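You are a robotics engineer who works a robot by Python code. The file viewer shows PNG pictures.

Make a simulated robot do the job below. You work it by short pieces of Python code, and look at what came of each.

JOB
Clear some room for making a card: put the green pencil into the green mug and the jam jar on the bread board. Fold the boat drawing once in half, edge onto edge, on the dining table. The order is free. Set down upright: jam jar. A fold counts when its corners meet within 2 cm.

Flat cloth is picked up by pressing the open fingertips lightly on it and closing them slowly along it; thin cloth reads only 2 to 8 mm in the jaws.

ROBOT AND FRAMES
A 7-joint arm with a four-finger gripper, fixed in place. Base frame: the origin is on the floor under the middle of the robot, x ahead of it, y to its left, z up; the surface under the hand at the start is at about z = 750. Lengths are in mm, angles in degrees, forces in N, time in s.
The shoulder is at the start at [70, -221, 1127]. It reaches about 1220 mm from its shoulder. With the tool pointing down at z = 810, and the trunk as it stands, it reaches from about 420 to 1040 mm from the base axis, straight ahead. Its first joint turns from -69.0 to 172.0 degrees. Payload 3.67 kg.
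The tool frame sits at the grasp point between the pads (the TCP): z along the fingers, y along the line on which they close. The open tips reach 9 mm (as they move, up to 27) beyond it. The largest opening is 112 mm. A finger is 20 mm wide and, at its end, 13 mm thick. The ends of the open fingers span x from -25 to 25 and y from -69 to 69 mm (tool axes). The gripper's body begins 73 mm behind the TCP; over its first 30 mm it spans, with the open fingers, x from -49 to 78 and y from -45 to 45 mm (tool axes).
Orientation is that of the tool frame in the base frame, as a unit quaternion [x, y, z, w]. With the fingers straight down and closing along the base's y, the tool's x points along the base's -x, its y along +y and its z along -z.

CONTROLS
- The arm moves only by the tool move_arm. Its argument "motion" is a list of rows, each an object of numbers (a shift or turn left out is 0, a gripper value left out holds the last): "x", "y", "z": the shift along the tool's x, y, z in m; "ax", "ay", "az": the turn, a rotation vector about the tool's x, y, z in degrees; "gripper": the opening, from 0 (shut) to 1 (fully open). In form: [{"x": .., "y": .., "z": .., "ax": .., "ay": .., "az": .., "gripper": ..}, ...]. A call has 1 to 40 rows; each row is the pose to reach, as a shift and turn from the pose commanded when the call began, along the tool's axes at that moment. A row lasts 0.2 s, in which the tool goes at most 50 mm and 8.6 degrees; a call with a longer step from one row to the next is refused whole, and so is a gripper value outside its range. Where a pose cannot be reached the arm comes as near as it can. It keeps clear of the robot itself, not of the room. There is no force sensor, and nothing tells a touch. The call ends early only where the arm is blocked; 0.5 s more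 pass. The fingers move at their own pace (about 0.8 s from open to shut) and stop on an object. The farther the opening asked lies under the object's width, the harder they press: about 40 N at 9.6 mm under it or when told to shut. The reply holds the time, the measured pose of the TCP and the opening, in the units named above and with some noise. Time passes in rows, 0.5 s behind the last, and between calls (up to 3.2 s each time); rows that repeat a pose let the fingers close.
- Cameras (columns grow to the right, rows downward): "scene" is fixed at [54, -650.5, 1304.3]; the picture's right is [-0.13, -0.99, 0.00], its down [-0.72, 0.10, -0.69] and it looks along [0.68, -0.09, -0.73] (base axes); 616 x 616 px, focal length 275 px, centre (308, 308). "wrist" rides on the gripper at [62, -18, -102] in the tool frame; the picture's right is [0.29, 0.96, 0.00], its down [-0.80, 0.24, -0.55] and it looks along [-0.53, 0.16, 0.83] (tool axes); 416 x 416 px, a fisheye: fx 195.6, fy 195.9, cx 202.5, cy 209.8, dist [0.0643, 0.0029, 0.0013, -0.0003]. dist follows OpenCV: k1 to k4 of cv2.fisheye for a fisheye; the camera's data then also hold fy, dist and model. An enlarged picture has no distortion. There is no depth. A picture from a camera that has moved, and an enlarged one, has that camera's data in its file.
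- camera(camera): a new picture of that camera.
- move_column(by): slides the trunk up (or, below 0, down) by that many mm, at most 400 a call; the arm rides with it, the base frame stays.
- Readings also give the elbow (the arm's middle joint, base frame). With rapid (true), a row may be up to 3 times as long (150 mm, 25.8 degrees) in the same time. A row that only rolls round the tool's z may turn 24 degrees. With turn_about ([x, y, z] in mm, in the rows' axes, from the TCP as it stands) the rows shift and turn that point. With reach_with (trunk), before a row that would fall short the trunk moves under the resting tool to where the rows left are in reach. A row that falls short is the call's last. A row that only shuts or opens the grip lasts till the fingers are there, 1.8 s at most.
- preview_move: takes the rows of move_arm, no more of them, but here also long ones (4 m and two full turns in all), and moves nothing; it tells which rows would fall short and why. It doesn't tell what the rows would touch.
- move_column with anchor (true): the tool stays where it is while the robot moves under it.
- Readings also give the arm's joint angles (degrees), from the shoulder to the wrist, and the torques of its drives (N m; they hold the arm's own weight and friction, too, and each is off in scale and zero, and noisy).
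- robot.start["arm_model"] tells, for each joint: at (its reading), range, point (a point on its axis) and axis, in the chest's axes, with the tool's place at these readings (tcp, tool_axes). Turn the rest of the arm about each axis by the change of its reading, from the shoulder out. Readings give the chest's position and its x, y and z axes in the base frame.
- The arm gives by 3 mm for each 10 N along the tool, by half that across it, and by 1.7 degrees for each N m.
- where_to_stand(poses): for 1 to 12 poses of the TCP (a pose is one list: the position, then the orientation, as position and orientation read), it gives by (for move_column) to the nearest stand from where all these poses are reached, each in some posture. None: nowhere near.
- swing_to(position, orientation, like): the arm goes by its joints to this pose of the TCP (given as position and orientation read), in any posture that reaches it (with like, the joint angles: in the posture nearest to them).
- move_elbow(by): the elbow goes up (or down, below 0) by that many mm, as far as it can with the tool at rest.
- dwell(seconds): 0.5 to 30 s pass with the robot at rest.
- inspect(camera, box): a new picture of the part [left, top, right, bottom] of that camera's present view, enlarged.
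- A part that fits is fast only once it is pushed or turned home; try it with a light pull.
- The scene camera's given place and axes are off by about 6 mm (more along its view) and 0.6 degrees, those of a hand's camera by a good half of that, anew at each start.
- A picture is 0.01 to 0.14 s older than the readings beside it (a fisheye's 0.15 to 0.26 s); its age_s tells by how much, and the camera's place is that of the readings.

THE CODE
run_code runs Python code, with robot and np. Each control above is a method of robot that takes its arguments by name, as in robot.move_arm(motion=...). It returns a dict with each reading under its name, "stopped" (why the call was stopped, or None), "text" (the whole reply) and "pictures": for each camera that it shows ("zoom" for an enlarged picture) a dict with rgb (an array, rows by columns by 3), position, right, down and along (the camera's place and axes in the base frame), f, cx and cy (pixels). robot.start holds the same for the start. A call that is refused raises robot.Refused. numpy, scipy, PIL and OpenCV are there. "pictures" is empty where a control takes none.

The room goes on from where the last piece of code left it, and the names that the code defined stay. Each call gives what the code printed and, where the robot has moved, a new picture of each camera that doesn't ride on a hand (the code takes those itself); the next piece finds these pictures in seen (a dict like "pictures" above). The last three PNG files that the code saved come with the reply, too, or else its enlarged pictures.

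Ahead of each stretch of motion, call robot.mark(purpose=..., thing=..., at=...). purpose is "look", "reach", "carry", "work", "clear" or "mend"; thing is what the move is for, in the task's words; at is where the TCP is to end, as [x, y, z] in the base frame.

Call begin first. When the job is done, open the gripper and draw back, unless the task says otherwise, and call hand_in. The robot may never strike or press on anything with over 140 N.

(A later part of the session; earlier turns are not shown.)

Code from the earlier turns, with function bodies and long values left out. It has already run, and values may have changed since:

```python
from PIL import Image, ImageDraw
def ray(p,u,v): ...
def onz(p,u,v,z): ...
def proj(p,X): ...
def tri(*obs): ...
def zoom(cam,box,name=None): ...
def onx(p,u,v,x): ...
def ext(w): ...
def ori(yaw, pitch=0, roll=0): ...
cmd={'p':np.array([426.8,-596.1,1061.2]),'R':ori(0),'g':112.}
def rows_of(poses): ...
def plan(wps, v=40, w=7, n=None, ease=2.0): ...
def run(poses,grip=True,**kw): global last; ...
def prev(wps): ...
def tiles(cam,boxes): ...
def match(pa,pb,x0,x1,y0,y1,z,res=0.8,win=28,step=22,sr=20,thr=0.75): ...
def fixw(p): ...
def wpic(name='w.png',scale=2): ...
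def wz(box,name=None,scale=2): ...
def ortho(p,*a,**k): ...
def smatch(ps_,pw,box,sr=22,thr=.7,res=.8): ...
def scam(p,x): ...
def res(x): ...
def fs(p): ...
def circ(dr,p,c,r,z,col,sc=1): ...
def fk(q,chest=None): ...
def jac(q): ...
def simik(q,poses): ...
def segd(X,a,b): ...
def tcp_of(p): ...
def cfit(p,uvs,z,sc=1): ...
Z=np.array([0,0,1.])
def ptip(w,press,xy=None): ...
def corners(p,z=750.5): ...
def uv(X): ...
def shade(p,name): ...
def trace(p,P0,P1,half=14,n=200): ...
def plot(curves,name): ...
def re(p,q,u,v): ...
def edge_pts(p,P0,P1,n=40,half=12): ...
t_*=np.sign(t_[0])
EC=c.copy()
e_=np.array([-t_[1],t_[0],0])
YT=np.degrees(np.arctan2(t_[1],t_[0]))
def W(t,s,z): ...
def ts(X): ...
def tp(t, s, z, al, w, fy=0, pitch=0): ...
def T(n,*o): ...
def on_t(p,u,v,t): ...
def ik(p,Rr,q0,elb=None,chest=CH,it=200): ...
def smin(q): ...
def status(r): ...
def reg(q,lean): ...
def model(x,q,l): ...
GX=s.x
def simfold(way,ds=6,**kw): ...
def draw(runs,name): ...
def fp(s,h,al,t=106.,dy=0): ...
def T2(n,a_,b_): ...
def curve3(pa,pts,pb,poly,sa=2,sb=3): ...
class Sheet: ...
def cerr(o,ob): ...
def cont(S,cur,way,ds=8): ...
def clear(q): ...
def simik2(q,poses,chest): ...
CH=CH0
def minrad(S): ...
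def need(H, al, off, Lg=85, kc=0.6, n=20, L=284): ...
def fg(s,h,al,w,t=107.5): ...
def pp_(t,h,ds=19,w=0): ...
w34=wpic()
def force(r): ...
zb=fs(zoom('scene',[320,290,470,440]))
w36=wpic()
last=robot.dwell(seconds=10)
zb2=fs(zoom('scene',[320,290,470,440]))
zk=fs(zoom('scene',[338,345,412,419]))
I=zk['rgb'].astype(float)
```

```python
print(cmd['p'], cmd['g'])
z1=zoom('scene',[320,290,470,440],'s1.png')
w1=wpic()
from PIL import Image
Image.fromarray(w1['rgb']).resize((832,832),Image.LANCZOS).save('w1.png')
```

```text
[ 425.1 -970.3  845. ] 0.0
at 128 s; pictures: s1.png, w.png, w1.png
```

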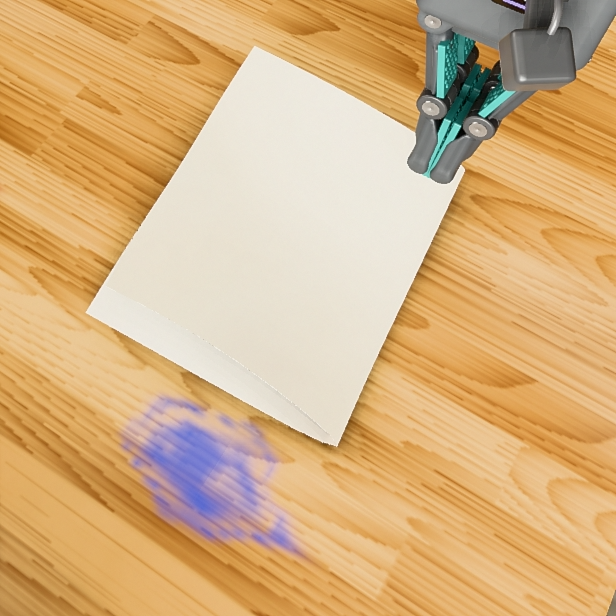

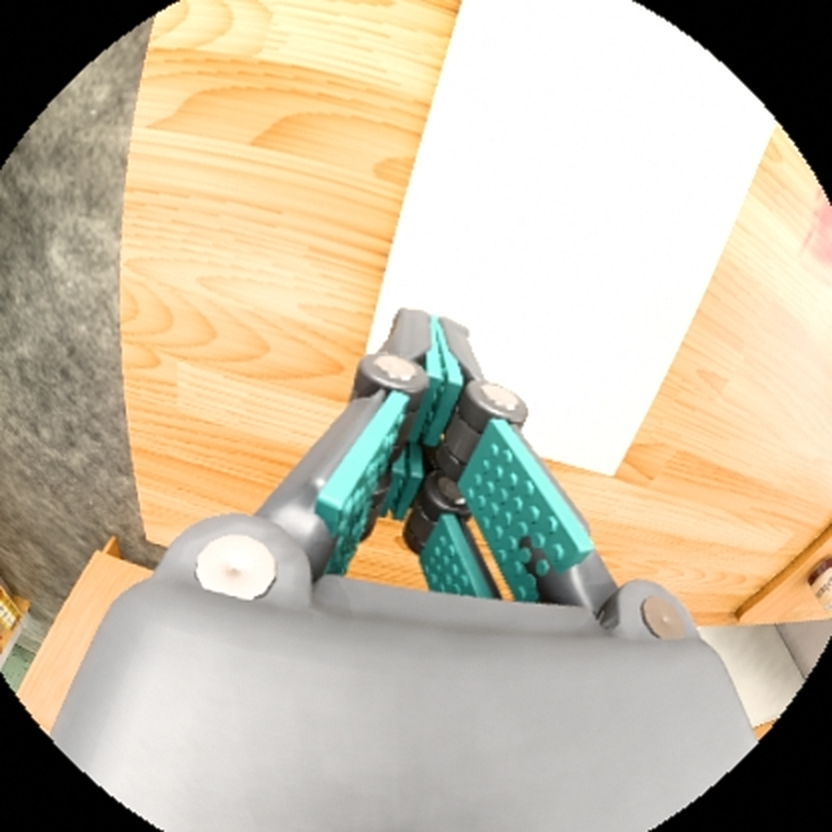

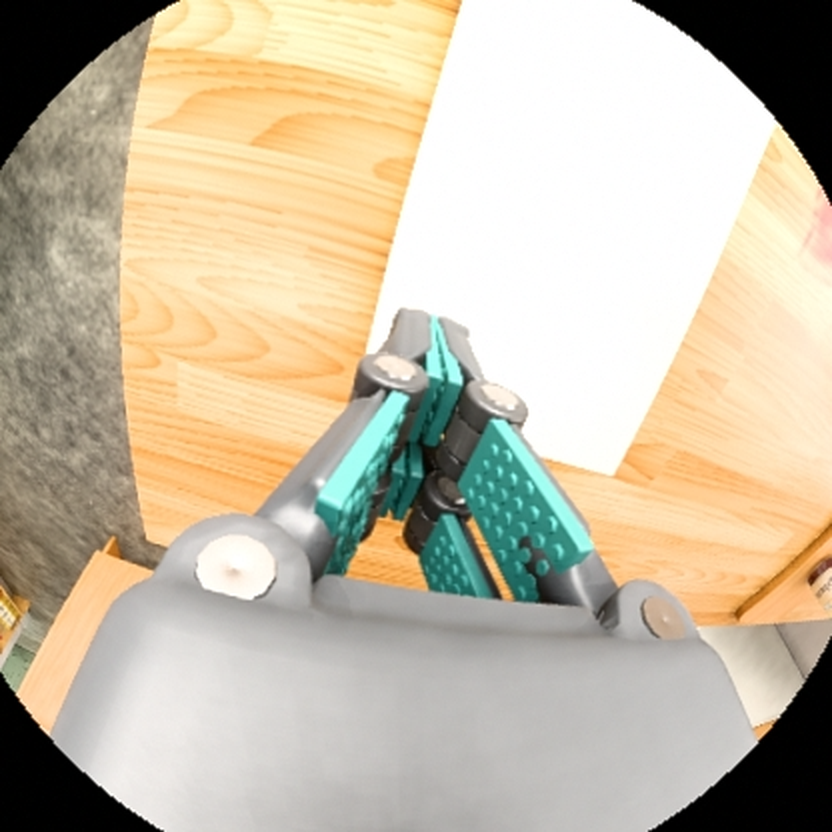

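```python
import inspect as _i
import cv2
S1=fs(zoom('scene',[320,290,470,440],'s1.png'))
W1=wpic(None)
Wz=wz([140,0,340,200],'wz1.png',2)
def edge_pts(img,p0,p1,n=12,half=6,ch=2):
    p0=np.array(p0,float);p1=np.array(p1,float);d=(p1-p0)/np.linalg.norm(p1-p0);nn=np.array([-d[1],d[0]])
    out=[]
    g=cv2.GaussianBlur(img[:,:,ch].astype(np.float32),(0,0),0.8)
    for a in np.linspace(0,1,n):
        c=p0+(p1-p0)*a;k=np.arange(-half,half+.01,.25)
        P=c[None]+k[:,None]*nn[None]
        v=cv2.remap(g,P[:,0].astype(np.float32)[None],P[:,1].astype(np.float32)[None],cv2.INTER_LINEAR)[0]
        dv=np.abs(np.gradient(v));j=np.argmax(cv2.GaussianBlur(dv[None],(0,0),2)[0])
        out.append(P[j])
    return np.array(out)
es=edge_pts(S1['rgb'],(460,183),(341,440),12)
ew=edge_pts(W1['rgb'],(228,6),(185,172),12,half=7)
print(es.round(1));print(ew.round(1))
def plane_of(p,pts):
    D=np.array([ray(p,u,v)[1] for u,v in pts]);o=ray(p,*pts[0])[0]
    n=np.linalg.svd(D)[2][-1];return o,n
o2,n2=plane_of(W1,ew)
for u,v in es:
    o,d=ray(S1,u,v);k=((o2-o)@n2)/(d@n2);print(ts(o+k*d).round(1), ts(onz(S1,u,v,751)).round(1))
print('scene cam',ts(S1['position']),'wrist',ts(W1['position']))
for u,v in ew: print(ts(onz(W1,u,v,757)).round(1))
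```

```text
[[458.9 182.5]
 [447.8 205.7]
 [437.  229.1]
 [426.  252.4]
 [414.9 275.6]
 [404.1 299. ]
 [393.  322.2]
 [381.8 345.4]
 [371.2 368.9]
 [360.4 392.2]
 [350.2 415.9]
 [339.9 439.5]]
[[228.7   6.2]
 [224.3  21.2]
 [219.9  36.1]
 [215.5  51.1]
 [211.2  66.1]
 [206.8  81. ]
 [202.6  96. ]
 [198.5 111.1]
 [194.3 126.1]
 [190.6 141.3]
 [187.  156.4]
 [183.3 171.6]]
[224.3 148.1 736.9] [210.8 147.7 751. ]
[202.7 146.8 736.6] [189.5 146.4 751. ]
[178.3 145.2 740.2] [168.8 145.  751. ]
[158.3 144.  739.9] [148.9 143.8 751. ]
[138.9 142.8 739.5] [129.6 142.6 751. ]
[117.3 141.5 742.9] [111.  141.3 751. ]
[ 99.2 140.4 742.5] [ 92.9 140.2 751. ]
[ 84.3 139.5 738.6] [ 75.4 139.3 751. ]
[ 62.4 138.1 745.3] [ 58.5 138.  751. ]
[ 43.9 136.9 748.3] [ 42.1 136.9 751. ]
[ 20.1 135.4 760.9] [ 26.3 135.4 751. ]
[ -0.2 134.1 769.6] [ 10.9 134.2 751. ]
scene cam [-316.6  131.5 1302.5] wrist [106.7 139.7 939.7]
[ 28.7 135.7 757. ]
[ 42.7 136.8 757. ]
[ 56.4 137.7 757. ]
[ 69.9 138.6 757. ]
[ 83.3 139.4 757. ]
[ 96.7 140.1 757. ]
[110.2 141.  757. ]
[124.  141.7 757. ]
[138.2 142.4 757. ]
[152.9 143.5 757. ]
[168.4 144.6 757. ]
[184.8 145.7 757. ]
at 128 s; pictures: s1.png, wz1.png
```

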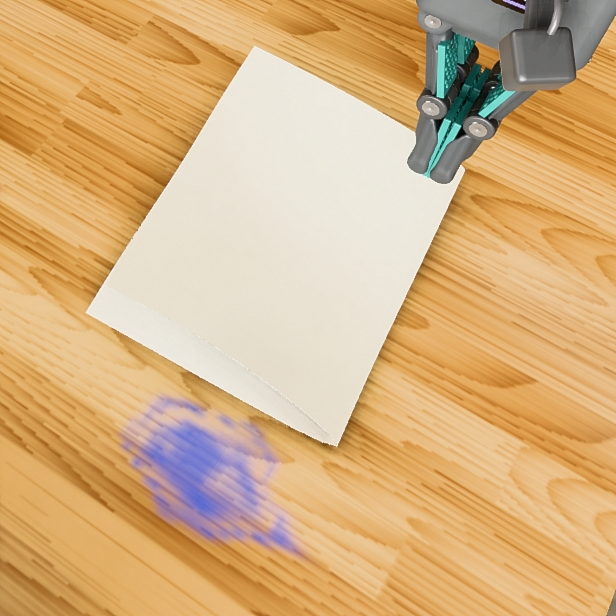

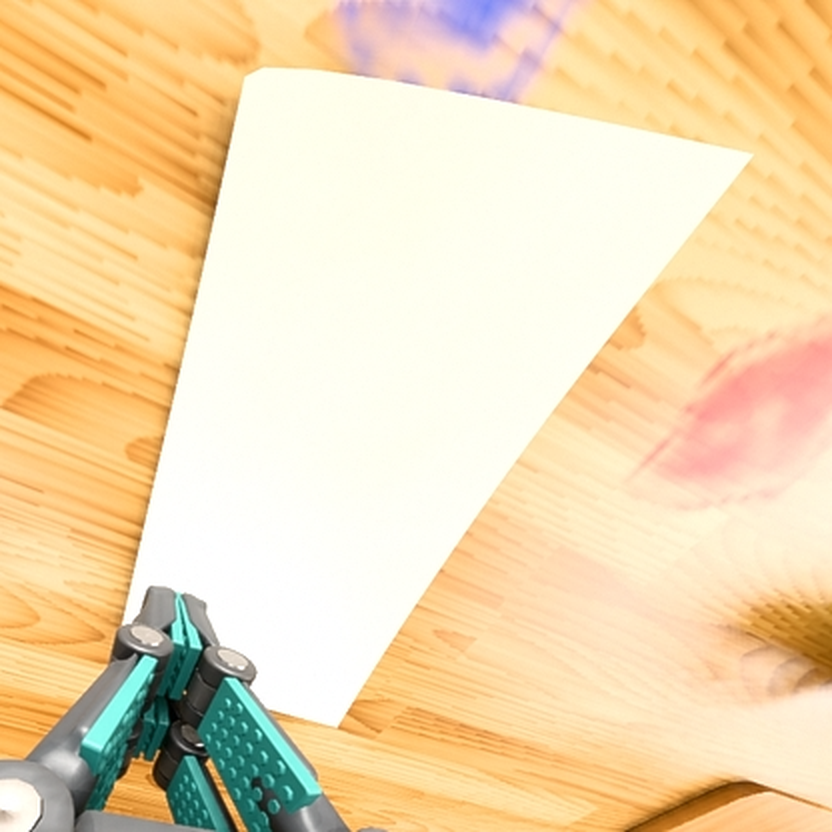

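```python
def cr(t,h,ds=0,w=0):
    Rr=ori(YT+3.5);return (W(t,134+0.066*t+ds,750.2+h+ext(w)),Rr,w)
print('now',ts(last['position']),ts(cmd['p']))
robot.mark(purpose='work',thing='boat drawing (crease)',at=[float(x) for x in cr(150,0,2)[0]])
r=run(plan([cr(150,22,2)],v=30,w=6))
status(r);print(ts(r['position']),ts(cmd['p']),force(r))
Wz2=wz([110,60,310,260],'wz1.png',2)
```

```text
now [167.1 162.1 839.6] [165.  163.3 845. ]
t 130.4 pos [402.8, -969.7, 800.1] err [0.6 2.3 3.1] [-0.1  0.  -0.4] open 0.2 stopped None
  q [143.2, 47.8, -50.9, 81.9, 7.4, -39.8, -28.6] tau [24.02, -40.35, -2.48, -13.54, 0.23, 0.13, -0.19] elbow [288.1, -624.4, 1377.2]
t 130.4 err [0.6 2.3 3.1] [-0.1  0.  -0.4] chest [-0.3, -24.4, 1131.5] q [143.2, 47.8, -50.9, 81.9, 7.4, -39.8, -28.6]
[148.8 147.9 800.1] [150.  145.9 797. ] [-0.1  0.   0.9]
at 130 s; pictures: scene, wz1.png
```

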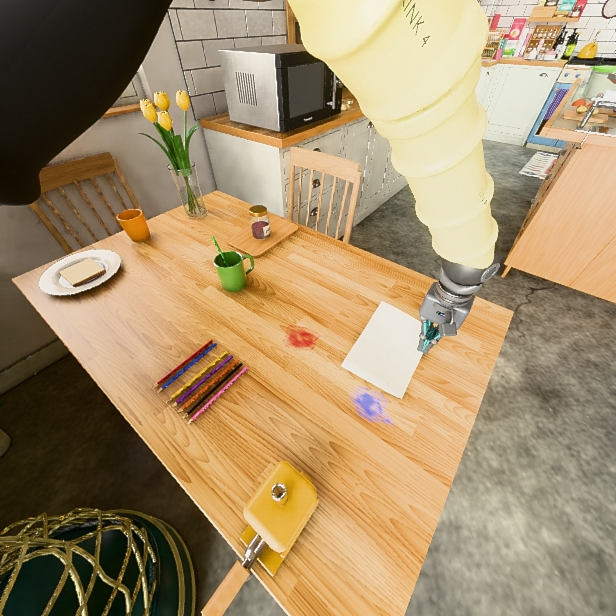

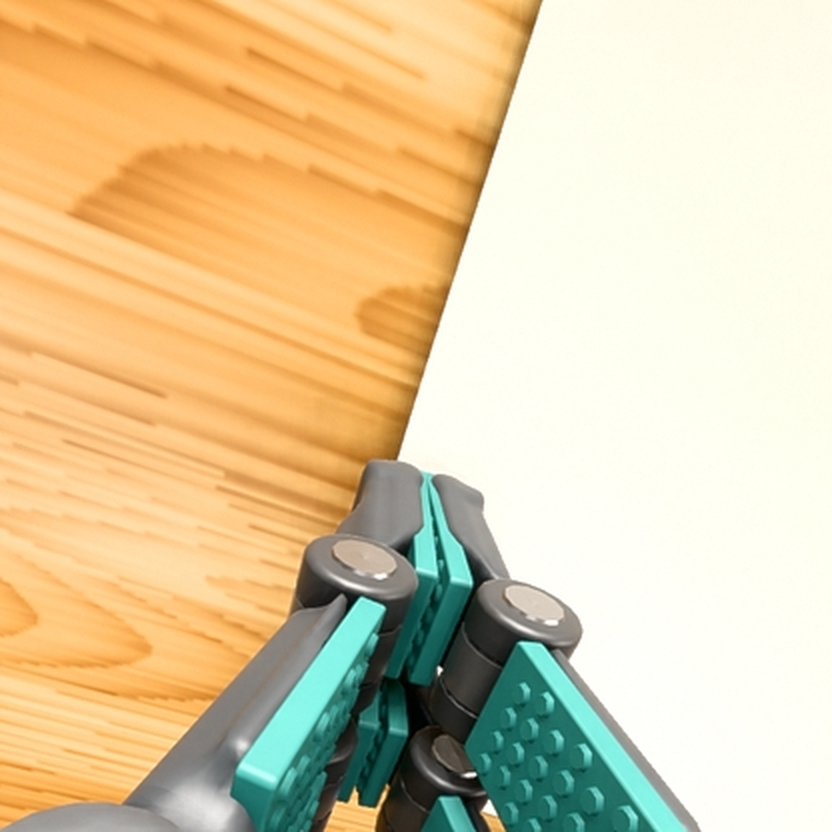

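```python
robot.mark(purpose='work',thing='boat drawing (crease)',at=[float(x) for x in cr(150,0,2)[0]])
r=run(plan([cr(150,-12,1)],v=10,w=6))
status(r);print(ts(r['position']),ts(cmd['p']),force(r))
S2=fs(zoom('scene',[320,290,470,440],'s2.png'))
Wz2=wz([110,60,310,260],'wz1.png',2)
```

```text
t 132.0 pos [403.6, -966.5, 774.8] err [ 2.1  6.2 11.8] [-0.6  0.1 -0.2] open 0.2 stopped None
  q [138.1, 51.6, -47.3, 77.3, 8.0, -40.2, -29.4] tau [22.6, -31.97, -0.93, -7.82, 0.8, 0.52, -0.18] elbow [287.8, -645.0, 1337.4]
t 132.0 err [ 2.1  6.2 11.8] [-0.6  0.1 -0.2] chest [0.6, 1.6, 1127.0] q [138.1, 51.6, -47.3, 77.3, 8.0, -40.2, -29.4]
[147.1 150.8 774.8] [150.  144.9 763. ] [-1.  -3.5 11.8]
at 132 s; pictures: scene, s2.png, wz1.png
```

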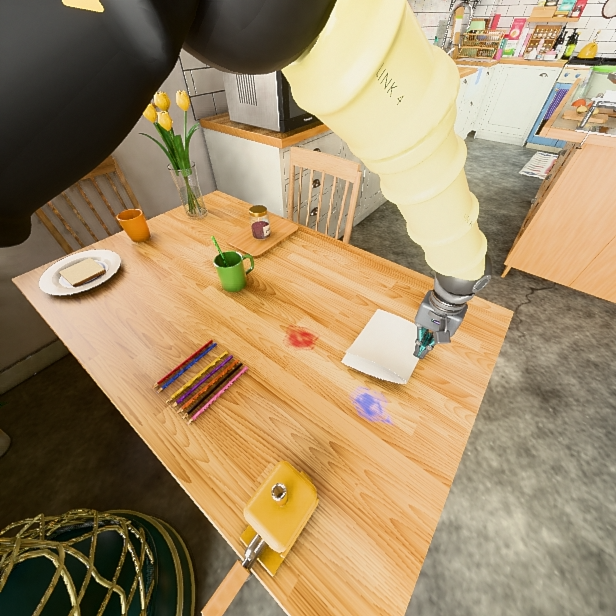

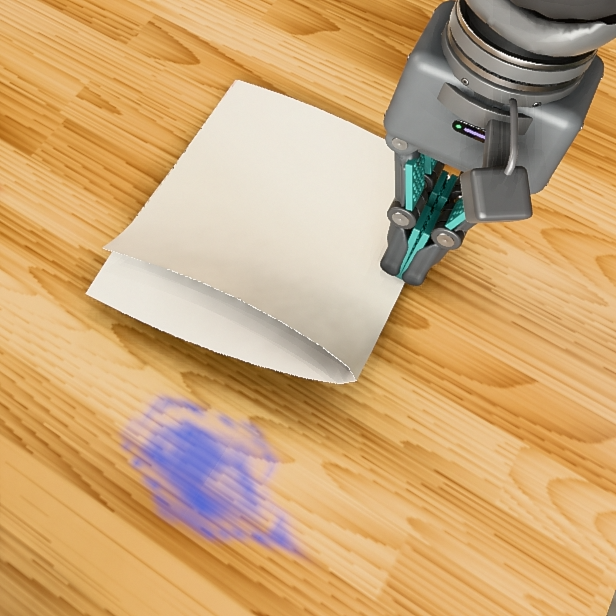

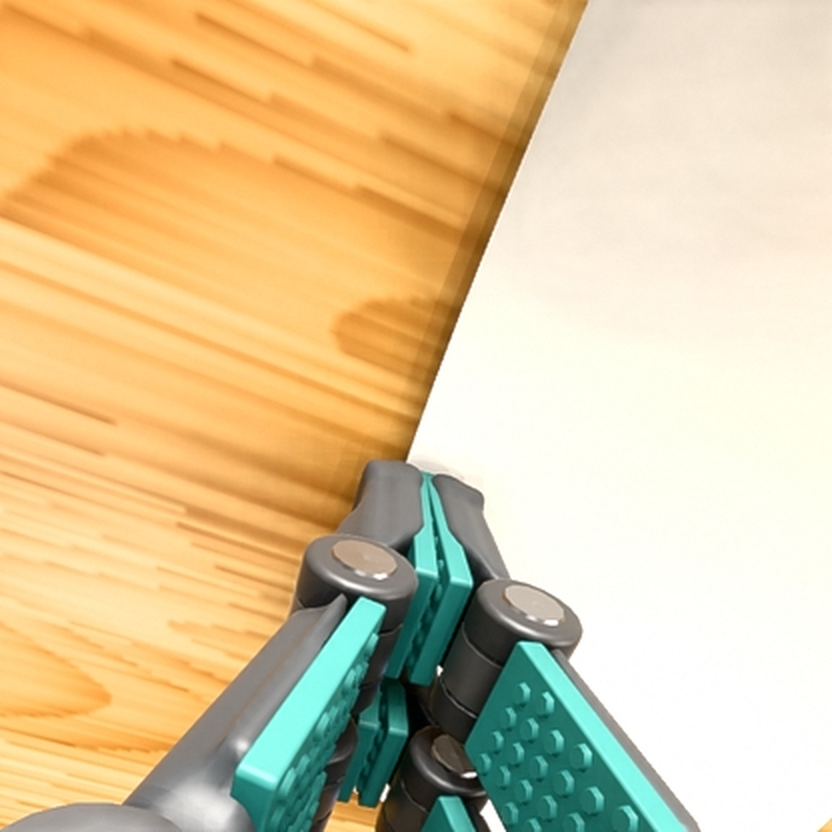

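```python
S3=fs(zoom('scene',[320,290,470,440],'s2.png'))
W3=wpic('w.png')
Wz3=wz([140,0,340,200],'wz1.png',2)
```

```text
at 132 s; pictures: s2.png, w.png, wz1.png
```

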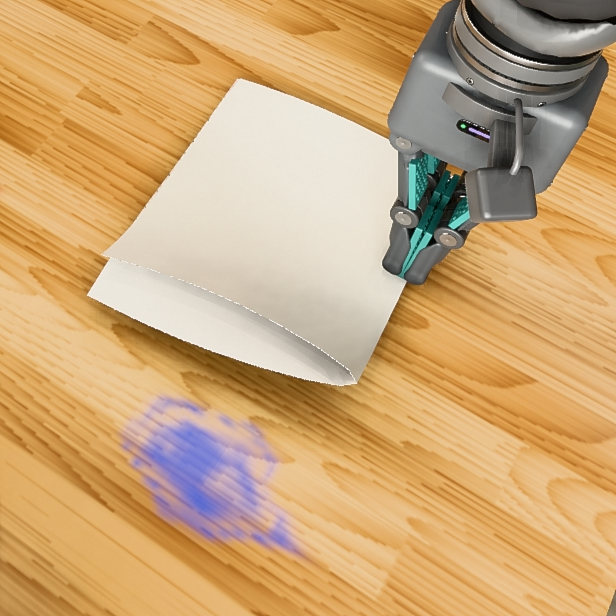

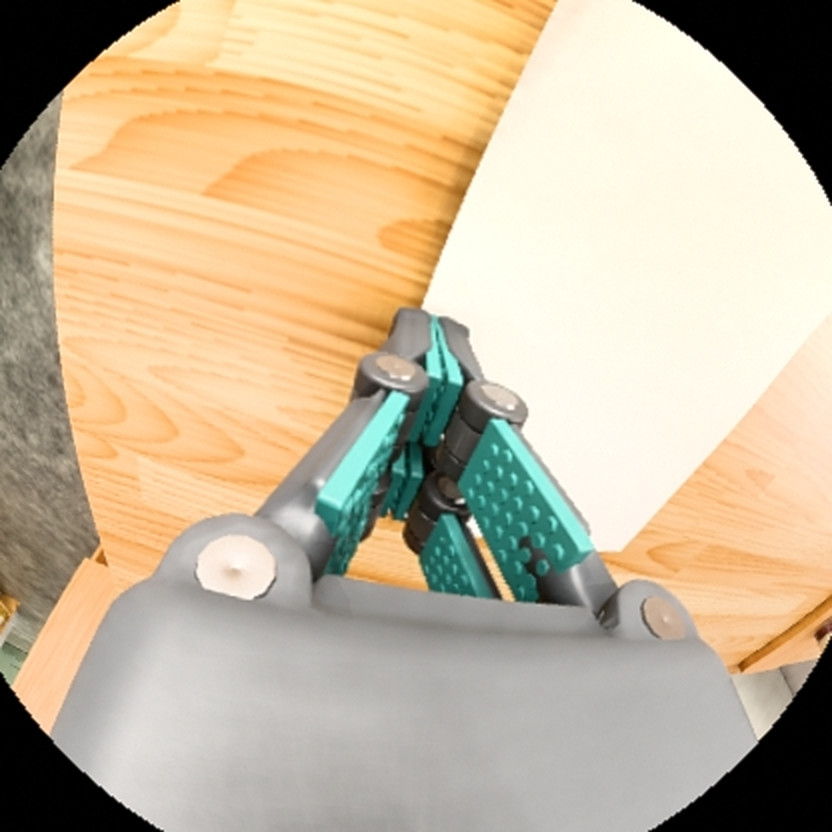

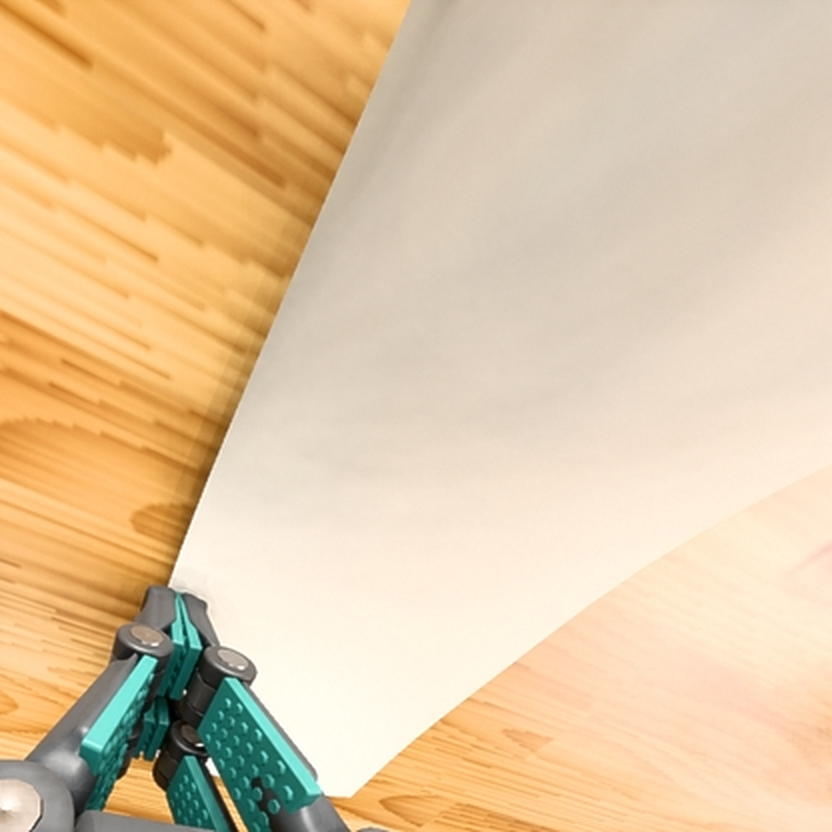

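```python
robot.mark(purpose='clear',thing='boat drawing (crease)',at=[float(x) for x in cr(140,45,0)[0]])
r=run(plan([cr(150,8,0),cr(140,45,0)],v=15,w=6))
status(r);print(ts(r['position']),ts(cmd['p']),force(r))
S4=fs(zoom('scene',[320,290,470,440],'s2.png'))
W4=wpic('w.png')
Wz4=wz([140,0,340,200],'wz1.png',2)
```

```text
t 134.7 pos [393.4, -967.0, 817.4] err [ 0.1 -0.2 -2.6] [ 0.   0.  -0.3] open 0.2 stopped None
  q [144.6, 46.8, -52.9, 82.6, 8.3, -40.9, -30.0] tau [23.34, -40.81, -2.73, -13.5, 0.2, 0.12, -0.13] elbow [282.3, -620.1, 1388.1]
t 134.7 err [ 0.1 -0.2 -2.6] [ 0.   0.  -0.3] chest [0.7, -20.5, 1129.8] q [144.6, 46.8, -52.9, 82.6, 8.3, -40.9, -30.0]
[140.2 143.2 817.4] [140.  143.2 820. ] [-0.  -0.3  1. ]
at 135 s; pictures: scene, s2.png, w.png, wz1.png
```

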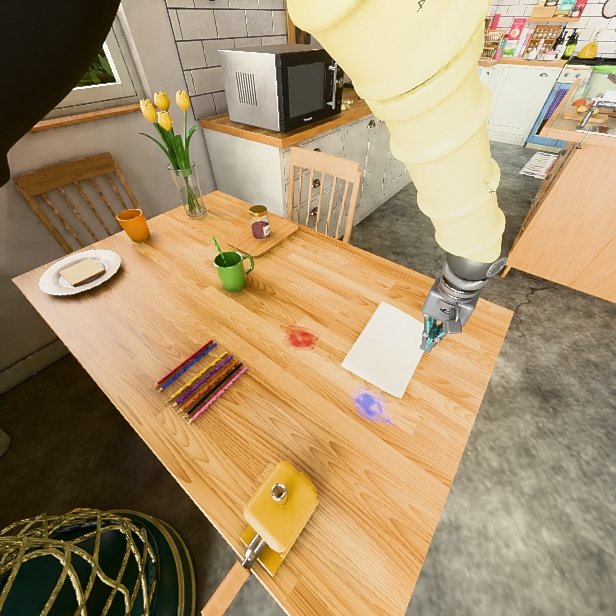

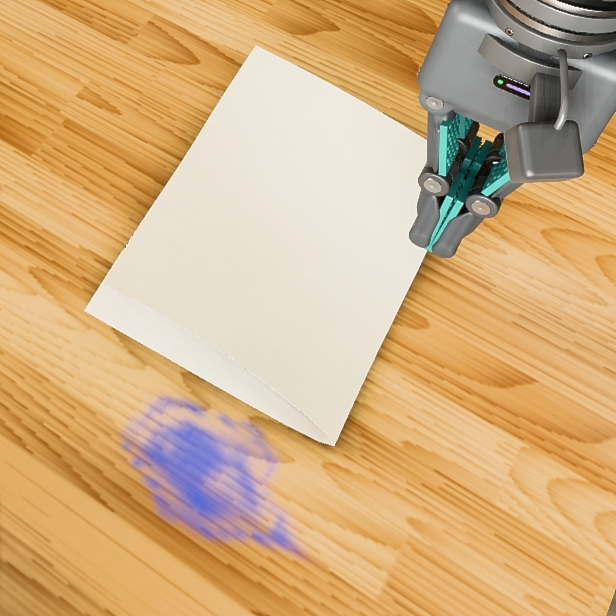

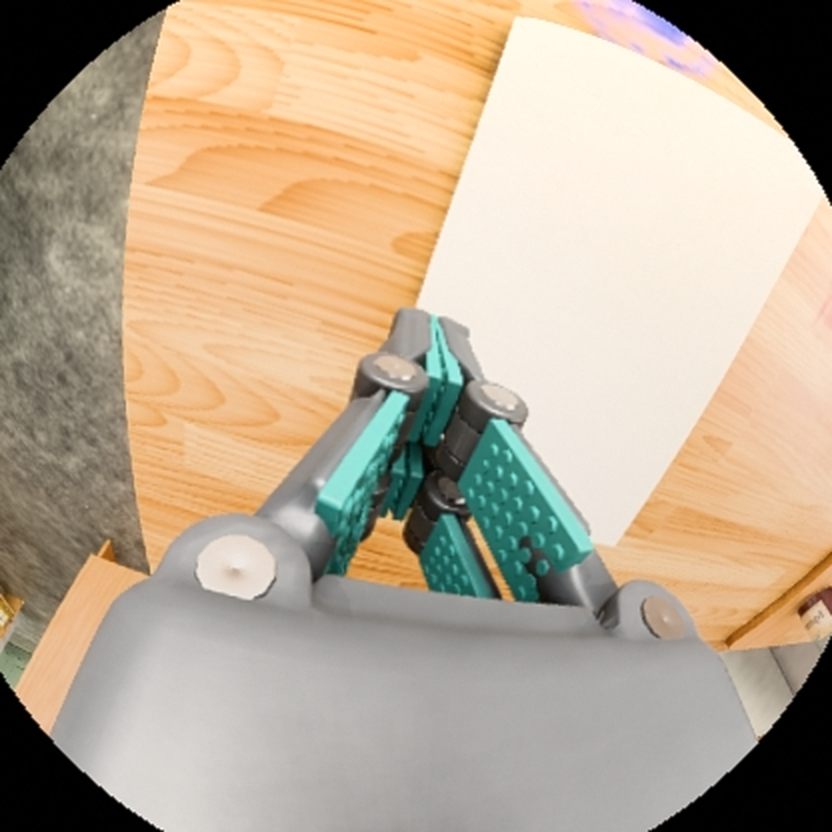

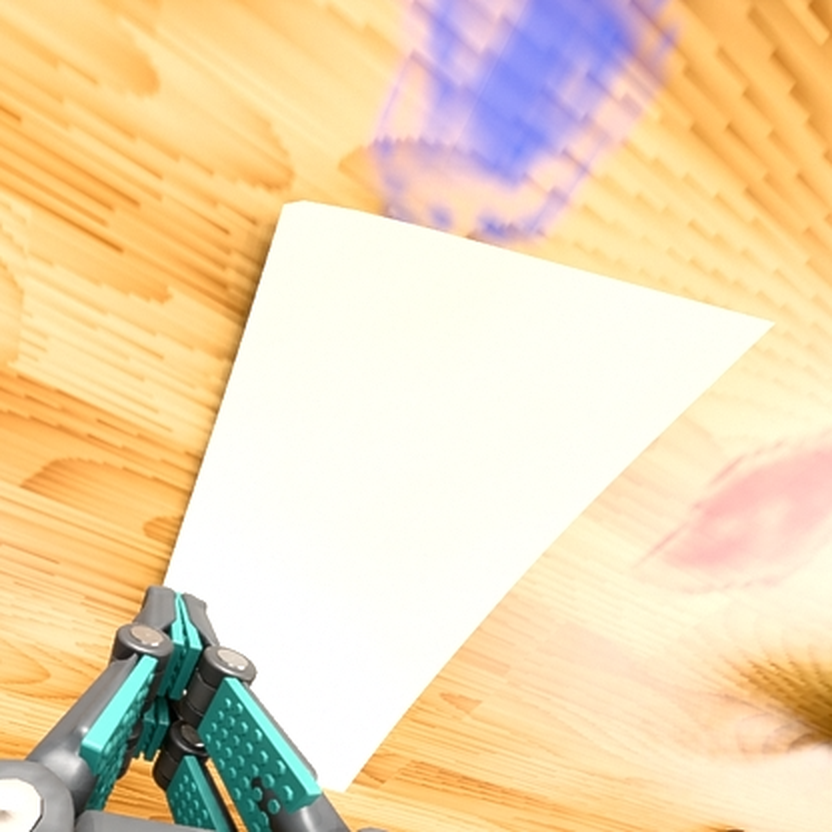

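```python
def enh(box,name,lo=185,hi=240,n=4):
    ims=[]
    for i in range(n):
        p=zoom('scene',box);ims.append(p['rgb'].astype(np.float32))
    a=np.mean(ims,0);g=a.mean(2)
    Image.fromarray(np.clip((g-lo)/(hi-lo)*255,0,255).astype(np.uint8)).resize((1232,1232),Image.BICUBIC).save(name)
    p=fs(p);p['rgb']=a.astype(np.uint8);return p
E1=enh([335,335,410,410],'e1.png',200,240)
E2=enh([330,290,445,405],'e2.png',205,240)
print(E1['rgb'][300,300])
```

```text
[230 223 206]
at 135 s; pictures: e1.png, e2.png
```

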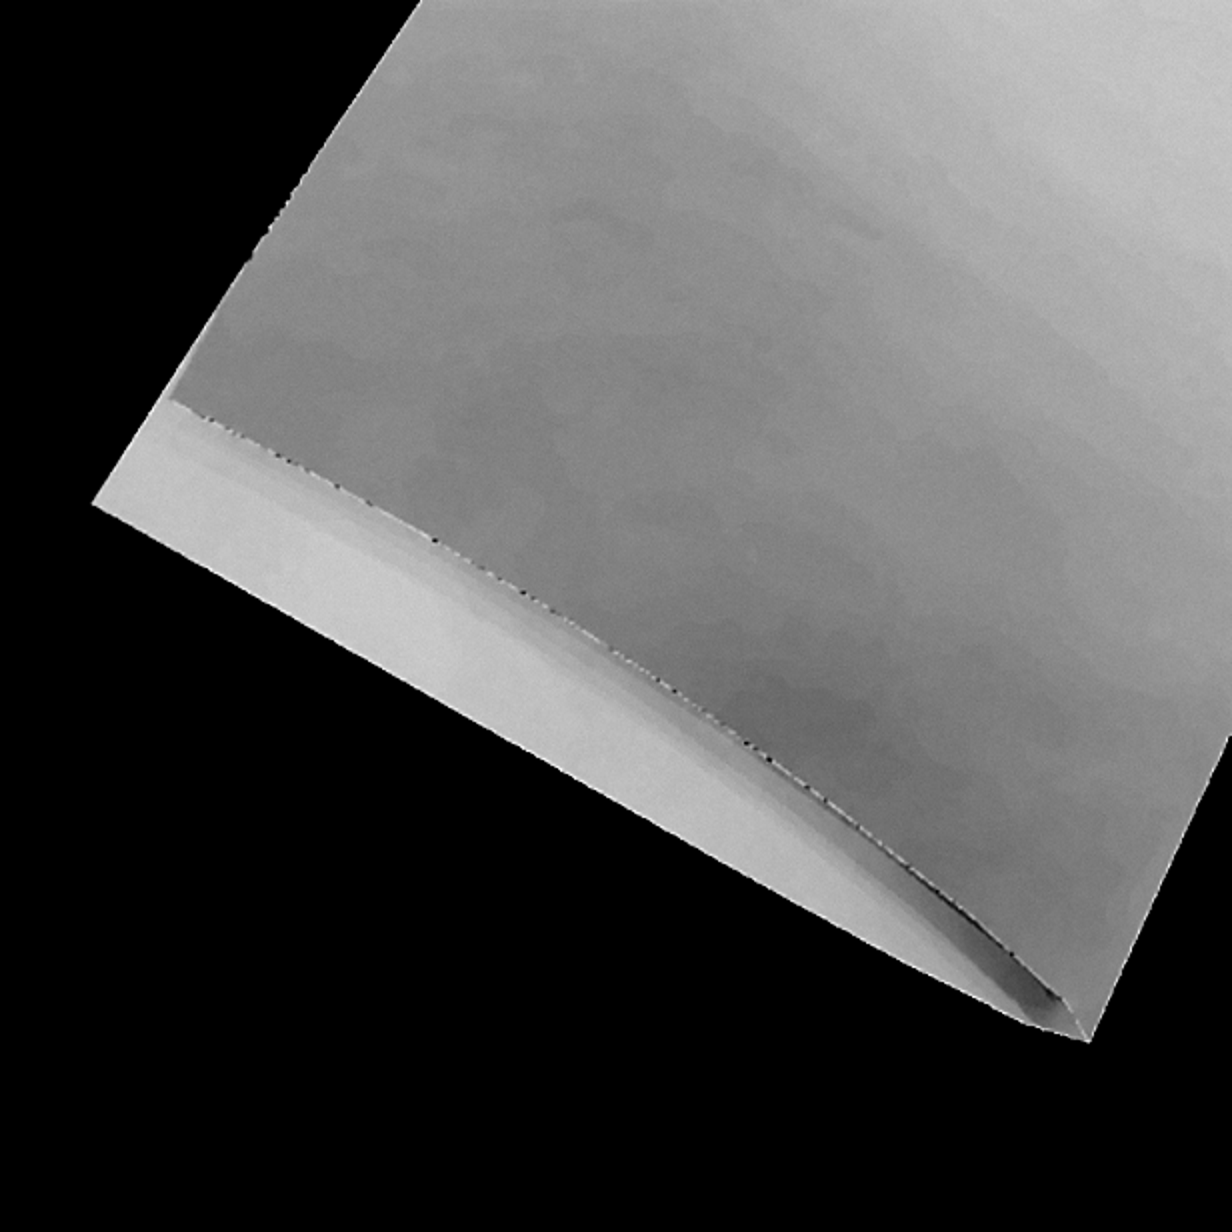

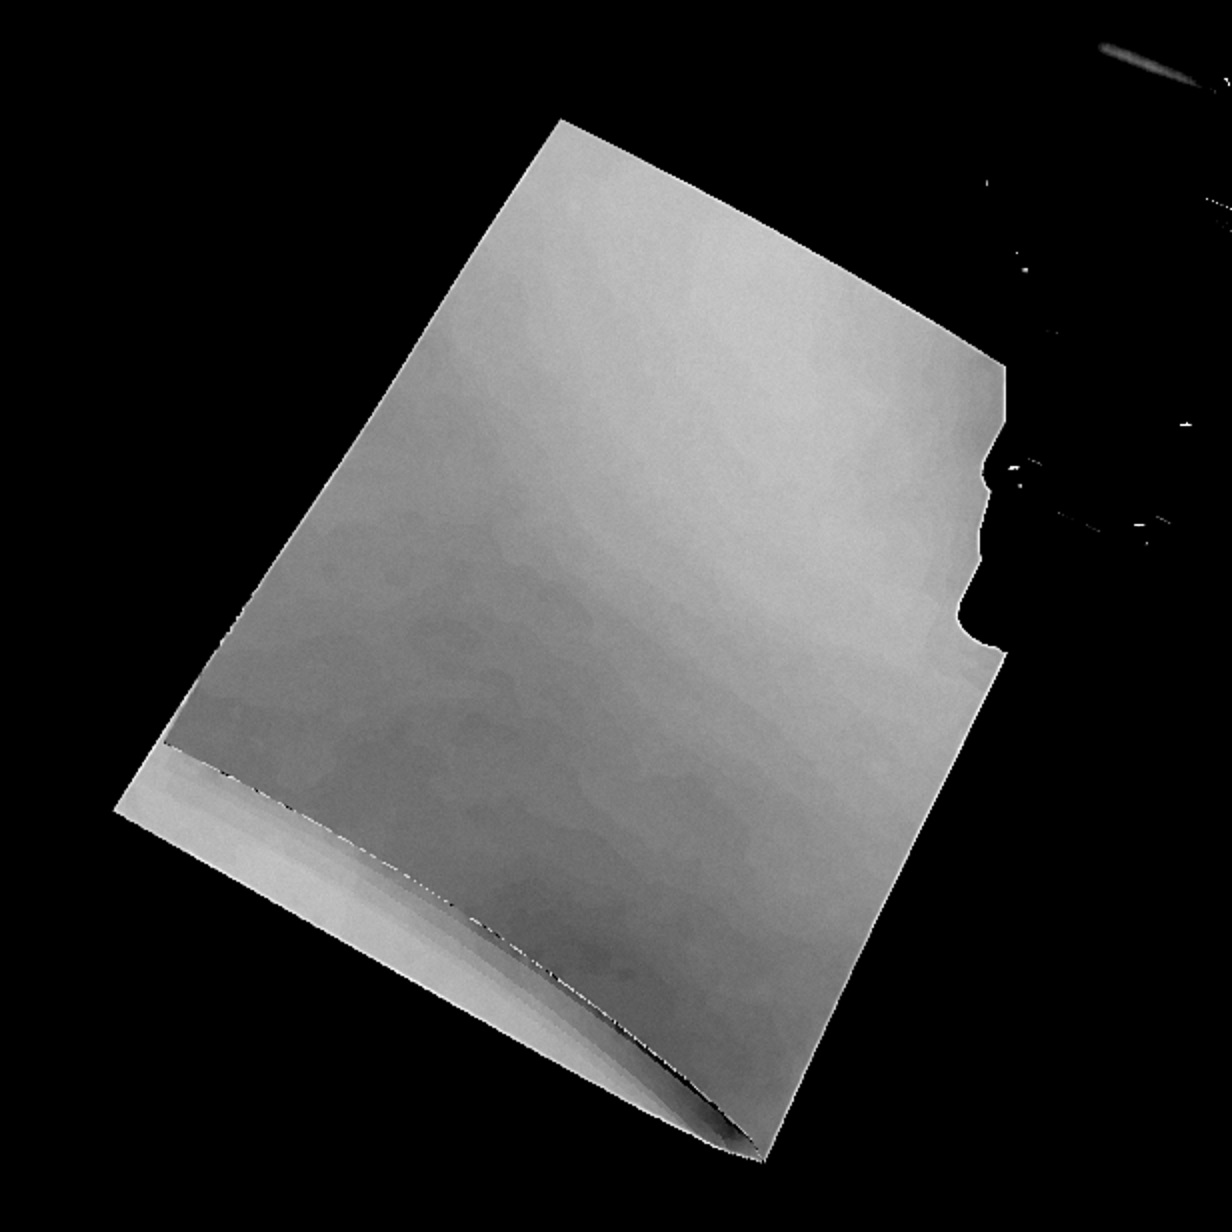

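```python
E3=enh([380,378,404,402],'e3.png',170,240)
Wz5=wz([150,20,250,120],'wz1.png',2)
# profile in the plane of the near long edge
A_=ts(onz(E1,93/2,503/2,750.2));print('A',A_)
def on_edge(p,u,v,t0,s0=133,k=-0.066):
    o,d=ray(p,u,v);o_=ts(o);d_=np.array([d@t_,d@e_,d[2]])
    lam=(t0+k*(o_[1]-s0)-o_[0])/(d_[0]-k*d_[1]);return o_+lam*d_
t0=A_[0]+0.066*(A_[1]-133);print(t0)
for nm,pts in dict(bot=[(93,503),(400,682),(600,793),(800,905),(900,958),(1025,1022),(1090,1042)],top=[(1090,1042),(1060,998),(1012,955),(905,865),(770,759),(600,642),(436,540),(280,455),(170,398)]).items():
    for u,v in pts: print(nm,on_edge(E1,u/2,v/2,t0).round(1))
```

```text
A [ -5.5 279.6 750.2]
4.198401884106548
bot [ -5.5 279.6 750.2]
bot [ -2.3 231.6 748.6]
bot [ -0.3 201.9 748.8]
bot [  1.5 173.3 748.9]
bot [  2.4 159.6 749.6]
bot [  3.5 142.9 750.9]
bot [  4.1 135.1 754.5]
top [  4.1 135.1 754.5]
top [  3.7 140.6 760.5]
top [  3.2 147.8 764. ]
top [  2.2 163.7 770.6]
top [  0.9 183.5 777.4]
top [ -0.8 208.  782.5]
top [ -2.3 231.8 785.2]
top [ -3.8 254.7 785.1]
top [ -4.9 271.1 784.5]
at 135 s; pictures: e3.png, wz1.png
```

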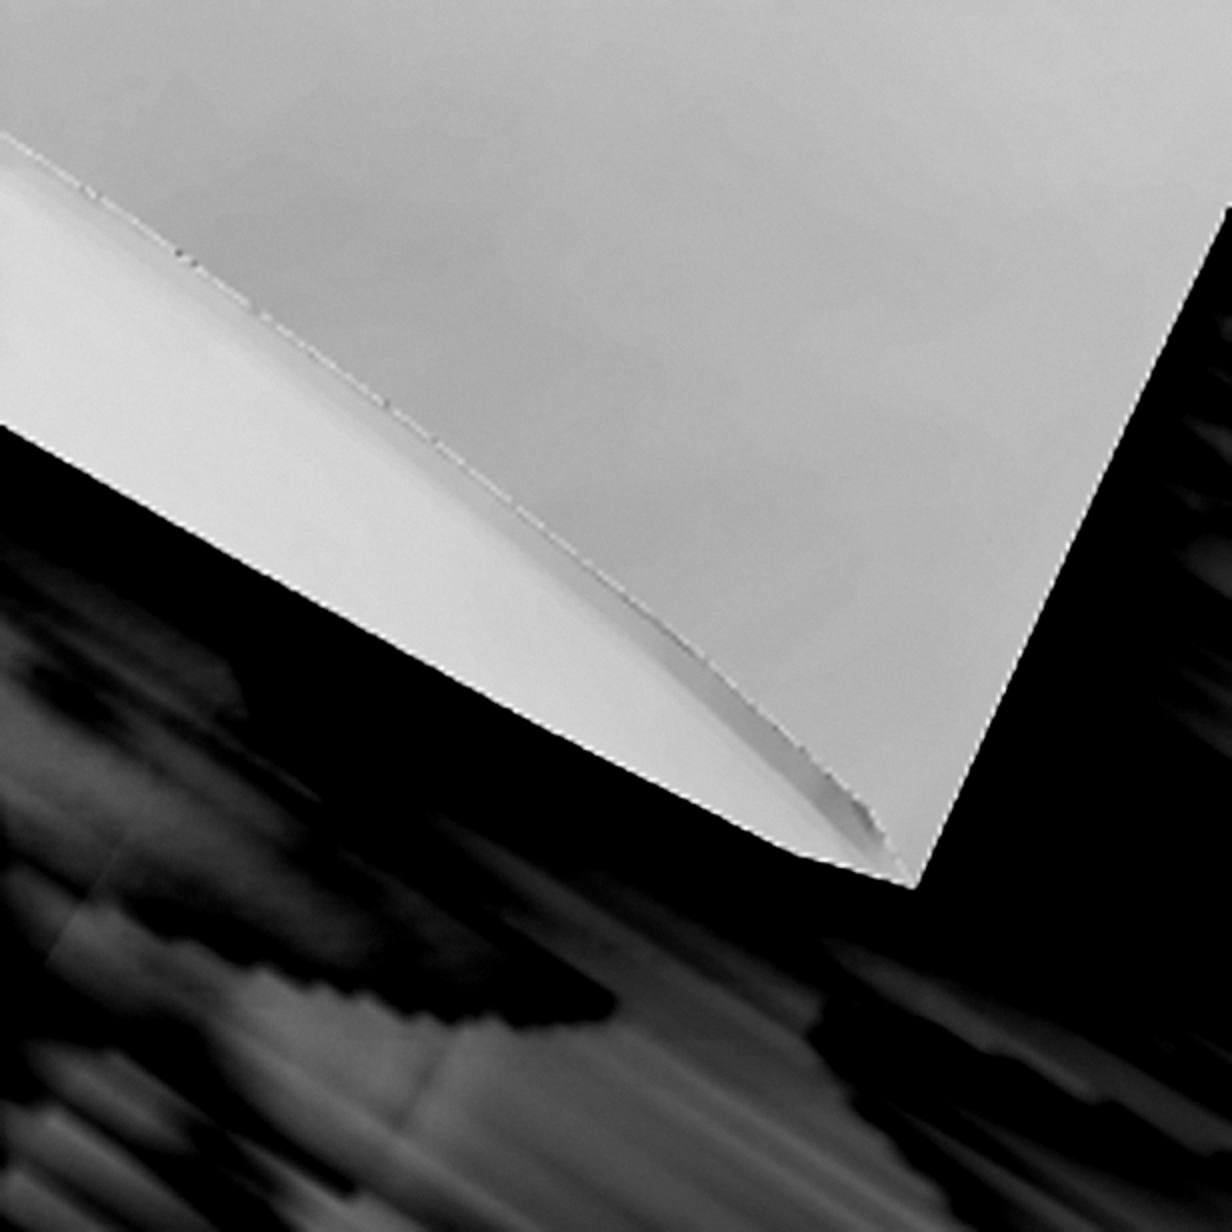

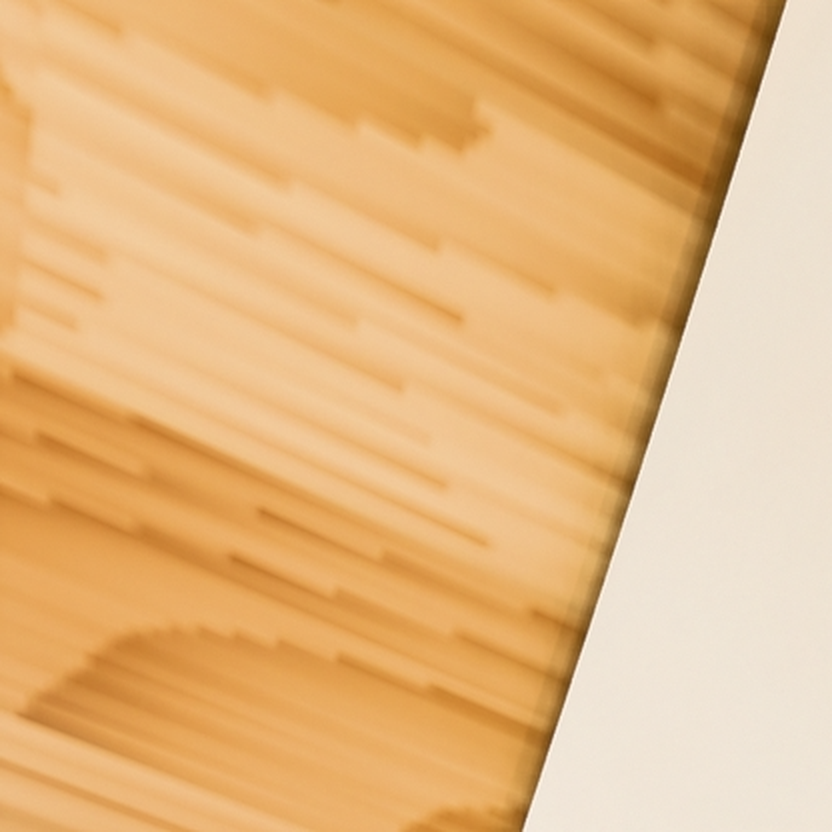

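```python
import matplotlib
matplotlib.use('Agg')
import matplotlib.pyplot as plt
def avgz(cam,box,n=4):
    ims=[]
    for i in range(n):
        p=zoom(cam,box);ims.append(p['rgb'].astype(np.float32))
    p=fs(p) if cam=='scene' else fixw(p);p['rgb']=np.mean(ims,0);return p
Wn=avgz('wrist',[240,0,340,100])
Image.fromarray(Wn['rgb'].astype(np.uint8)).resize((832,832)).save('wn.png')
Sf=avgz('scene',[375,295,435,355])
Image.fromarray(Sf['rgb'].astype(np.uint8)).save('sf.png')
print(Wn['f'],Sf['f'])
print('mug',ts([694,-510,848]),'EC',EC,t_,e_)
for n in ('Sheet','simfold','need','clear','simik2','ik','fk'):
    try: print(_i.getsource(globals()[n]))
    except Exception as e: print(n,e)
```

```text
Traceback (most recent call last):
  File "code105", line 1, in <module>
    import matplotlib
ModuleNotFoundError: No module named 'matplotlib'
at 135 s; pictures: none, as the robot has not moved
```

```python
def avgz(cam,box,n=4):
    ims=[]
    for i in range(n):
        p=zoom(cam,box);ims.append(p['rgb'].astype(np.float32))
    p=fs(p) if cam=='scene' else fixw(p);p['rgb']=np.mean(ims,0);return p
Wn=avgz('wrist',[240,0,340,100])
Image.fromarray(Wn['rgb'].astype(np.uint8)).resize((832,832)).save('wn.png')
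Sf=avgz('scene',[375,295,435,355])
Image.fromarray(Sf['rgb'].astype(np.uint8)).save('sf.png')
print(Wn['f'],Sf['f'])
print('mug',ts([694,-510,848]),'EC',EC,t_,e_)
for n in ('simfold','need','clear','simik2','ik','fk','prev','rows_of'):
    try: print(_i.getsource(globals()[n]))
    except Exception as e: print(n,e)
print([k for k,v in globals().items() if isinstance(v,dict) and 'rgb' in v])
```

```text
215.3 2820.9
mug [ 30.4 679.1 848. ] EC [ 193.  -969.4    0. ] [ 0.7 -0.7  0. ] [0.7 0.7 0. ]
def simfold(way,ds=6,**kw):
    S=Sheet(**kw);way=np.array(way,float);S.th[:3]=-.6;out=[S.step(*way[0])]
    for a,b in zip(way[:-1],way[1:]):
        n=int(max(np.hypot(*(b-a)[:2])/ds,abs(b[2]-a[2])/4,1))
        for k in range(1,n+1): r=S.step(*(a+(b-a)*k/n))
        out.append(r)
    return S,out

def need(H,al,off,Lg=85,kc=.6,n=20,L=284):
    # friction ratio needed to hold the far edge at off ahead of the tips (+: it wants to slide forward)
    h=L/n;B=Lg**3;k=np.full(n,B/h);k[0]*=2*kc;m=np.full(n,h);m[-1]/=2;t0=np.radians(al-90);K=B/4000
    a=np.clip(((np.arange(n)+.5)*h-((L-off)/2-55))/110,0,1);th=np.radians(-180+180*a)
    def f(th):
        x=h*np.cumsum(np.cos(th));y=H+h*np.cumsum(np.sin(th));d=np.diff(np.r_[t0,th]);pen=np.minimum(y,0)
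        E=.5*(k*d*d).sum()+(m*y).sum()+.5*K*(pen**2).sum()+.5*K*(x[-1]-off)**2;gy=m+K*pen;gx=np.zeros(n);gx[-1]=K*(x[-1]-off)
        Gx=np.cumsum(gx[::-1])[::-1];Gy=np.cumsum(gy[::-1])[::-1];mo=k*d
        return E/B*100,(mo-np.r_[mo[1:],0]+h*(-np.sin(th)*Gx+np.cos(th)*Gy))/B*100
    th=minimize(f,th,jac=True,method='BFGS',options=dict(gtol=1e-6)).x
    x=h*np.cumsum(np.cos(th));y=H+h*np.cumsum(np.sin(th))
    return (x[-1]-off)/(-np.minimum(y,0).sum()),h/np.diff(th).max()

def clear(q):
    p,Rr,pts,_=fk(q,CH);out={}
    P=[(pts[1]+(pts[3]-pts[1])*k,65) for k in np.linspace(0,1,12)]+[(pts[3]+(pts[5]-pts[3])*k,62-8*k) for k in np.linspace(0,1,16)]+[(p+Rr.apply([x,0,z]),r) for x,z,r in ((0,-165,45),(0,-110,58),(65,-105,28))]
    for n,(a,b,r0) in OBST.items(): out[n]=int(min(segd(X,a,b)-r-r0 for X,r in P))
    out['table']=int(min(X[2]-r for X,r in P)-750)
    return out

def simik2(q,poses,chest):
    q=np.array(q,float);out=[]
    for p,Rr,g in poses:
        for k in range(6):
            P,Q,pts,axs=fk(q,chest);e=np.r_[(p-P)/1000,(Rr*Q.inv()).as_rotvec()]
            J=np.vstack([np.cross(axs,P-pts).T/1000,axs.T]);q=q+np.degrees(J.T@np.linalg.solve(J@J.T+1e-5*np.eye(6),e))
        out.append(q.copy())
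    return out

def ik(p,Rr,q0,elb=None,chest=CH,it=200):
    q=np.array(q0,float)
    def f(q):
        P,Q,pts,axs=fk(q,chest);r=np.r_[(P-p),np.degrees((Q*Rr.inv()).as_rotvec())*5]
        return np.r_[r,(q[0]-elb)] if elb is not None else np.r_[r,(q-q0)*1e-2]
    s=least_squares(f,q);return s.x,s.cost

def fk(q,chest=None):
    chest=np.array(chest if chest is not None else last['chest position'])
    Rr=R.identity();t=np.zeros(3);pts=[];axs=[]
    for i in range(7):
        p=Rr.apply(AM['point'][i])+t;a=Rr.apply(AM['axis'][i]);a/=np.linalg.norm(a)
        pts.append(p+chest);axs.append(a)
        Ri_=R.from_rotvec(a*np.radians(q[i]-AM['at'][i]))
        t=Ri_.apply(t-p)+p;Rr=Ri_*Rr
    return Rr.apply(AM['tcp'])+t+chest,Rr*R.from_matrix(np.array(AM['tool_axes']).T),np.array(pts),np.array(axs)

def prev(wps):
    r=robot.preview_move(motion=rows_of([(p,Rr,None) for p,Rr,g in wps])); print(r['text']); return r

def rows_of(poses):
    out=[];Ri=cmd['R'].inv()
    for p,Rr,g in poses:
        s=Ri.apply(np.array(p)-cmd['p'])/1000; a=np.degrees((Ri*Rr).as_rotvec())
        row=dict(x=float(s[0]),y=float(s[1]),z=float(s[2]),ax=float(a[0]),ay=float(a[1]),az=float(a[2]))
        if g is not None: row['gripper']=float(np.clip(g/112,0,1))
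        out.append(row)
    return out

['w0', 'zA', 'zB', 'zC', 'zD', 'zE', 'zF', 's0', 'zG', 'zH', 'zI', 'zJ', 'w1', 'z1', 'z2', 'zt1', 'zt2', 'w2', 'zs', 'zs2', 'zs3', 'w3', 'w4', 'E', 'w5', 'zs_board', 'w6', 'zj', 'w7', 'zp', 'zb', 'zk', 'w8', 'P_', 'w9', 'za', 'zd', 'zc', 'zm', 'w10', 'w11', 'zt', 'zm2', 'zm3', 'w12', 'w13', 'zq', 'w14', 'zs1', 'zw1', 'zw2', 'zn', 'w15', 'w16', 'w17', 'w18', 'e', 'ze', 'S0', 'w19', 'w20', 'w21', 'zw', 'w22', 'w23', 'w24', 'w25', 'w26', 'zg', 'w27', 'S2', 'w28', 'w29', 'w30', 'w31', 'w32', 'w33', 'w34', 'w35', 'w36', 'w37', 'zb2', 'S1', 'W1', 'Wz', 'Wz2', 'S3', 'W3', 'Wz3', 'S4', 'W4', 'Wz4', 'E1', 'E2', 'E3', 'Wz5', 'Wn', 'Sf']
at 135 s; pictures: wn.png, sf.png
```

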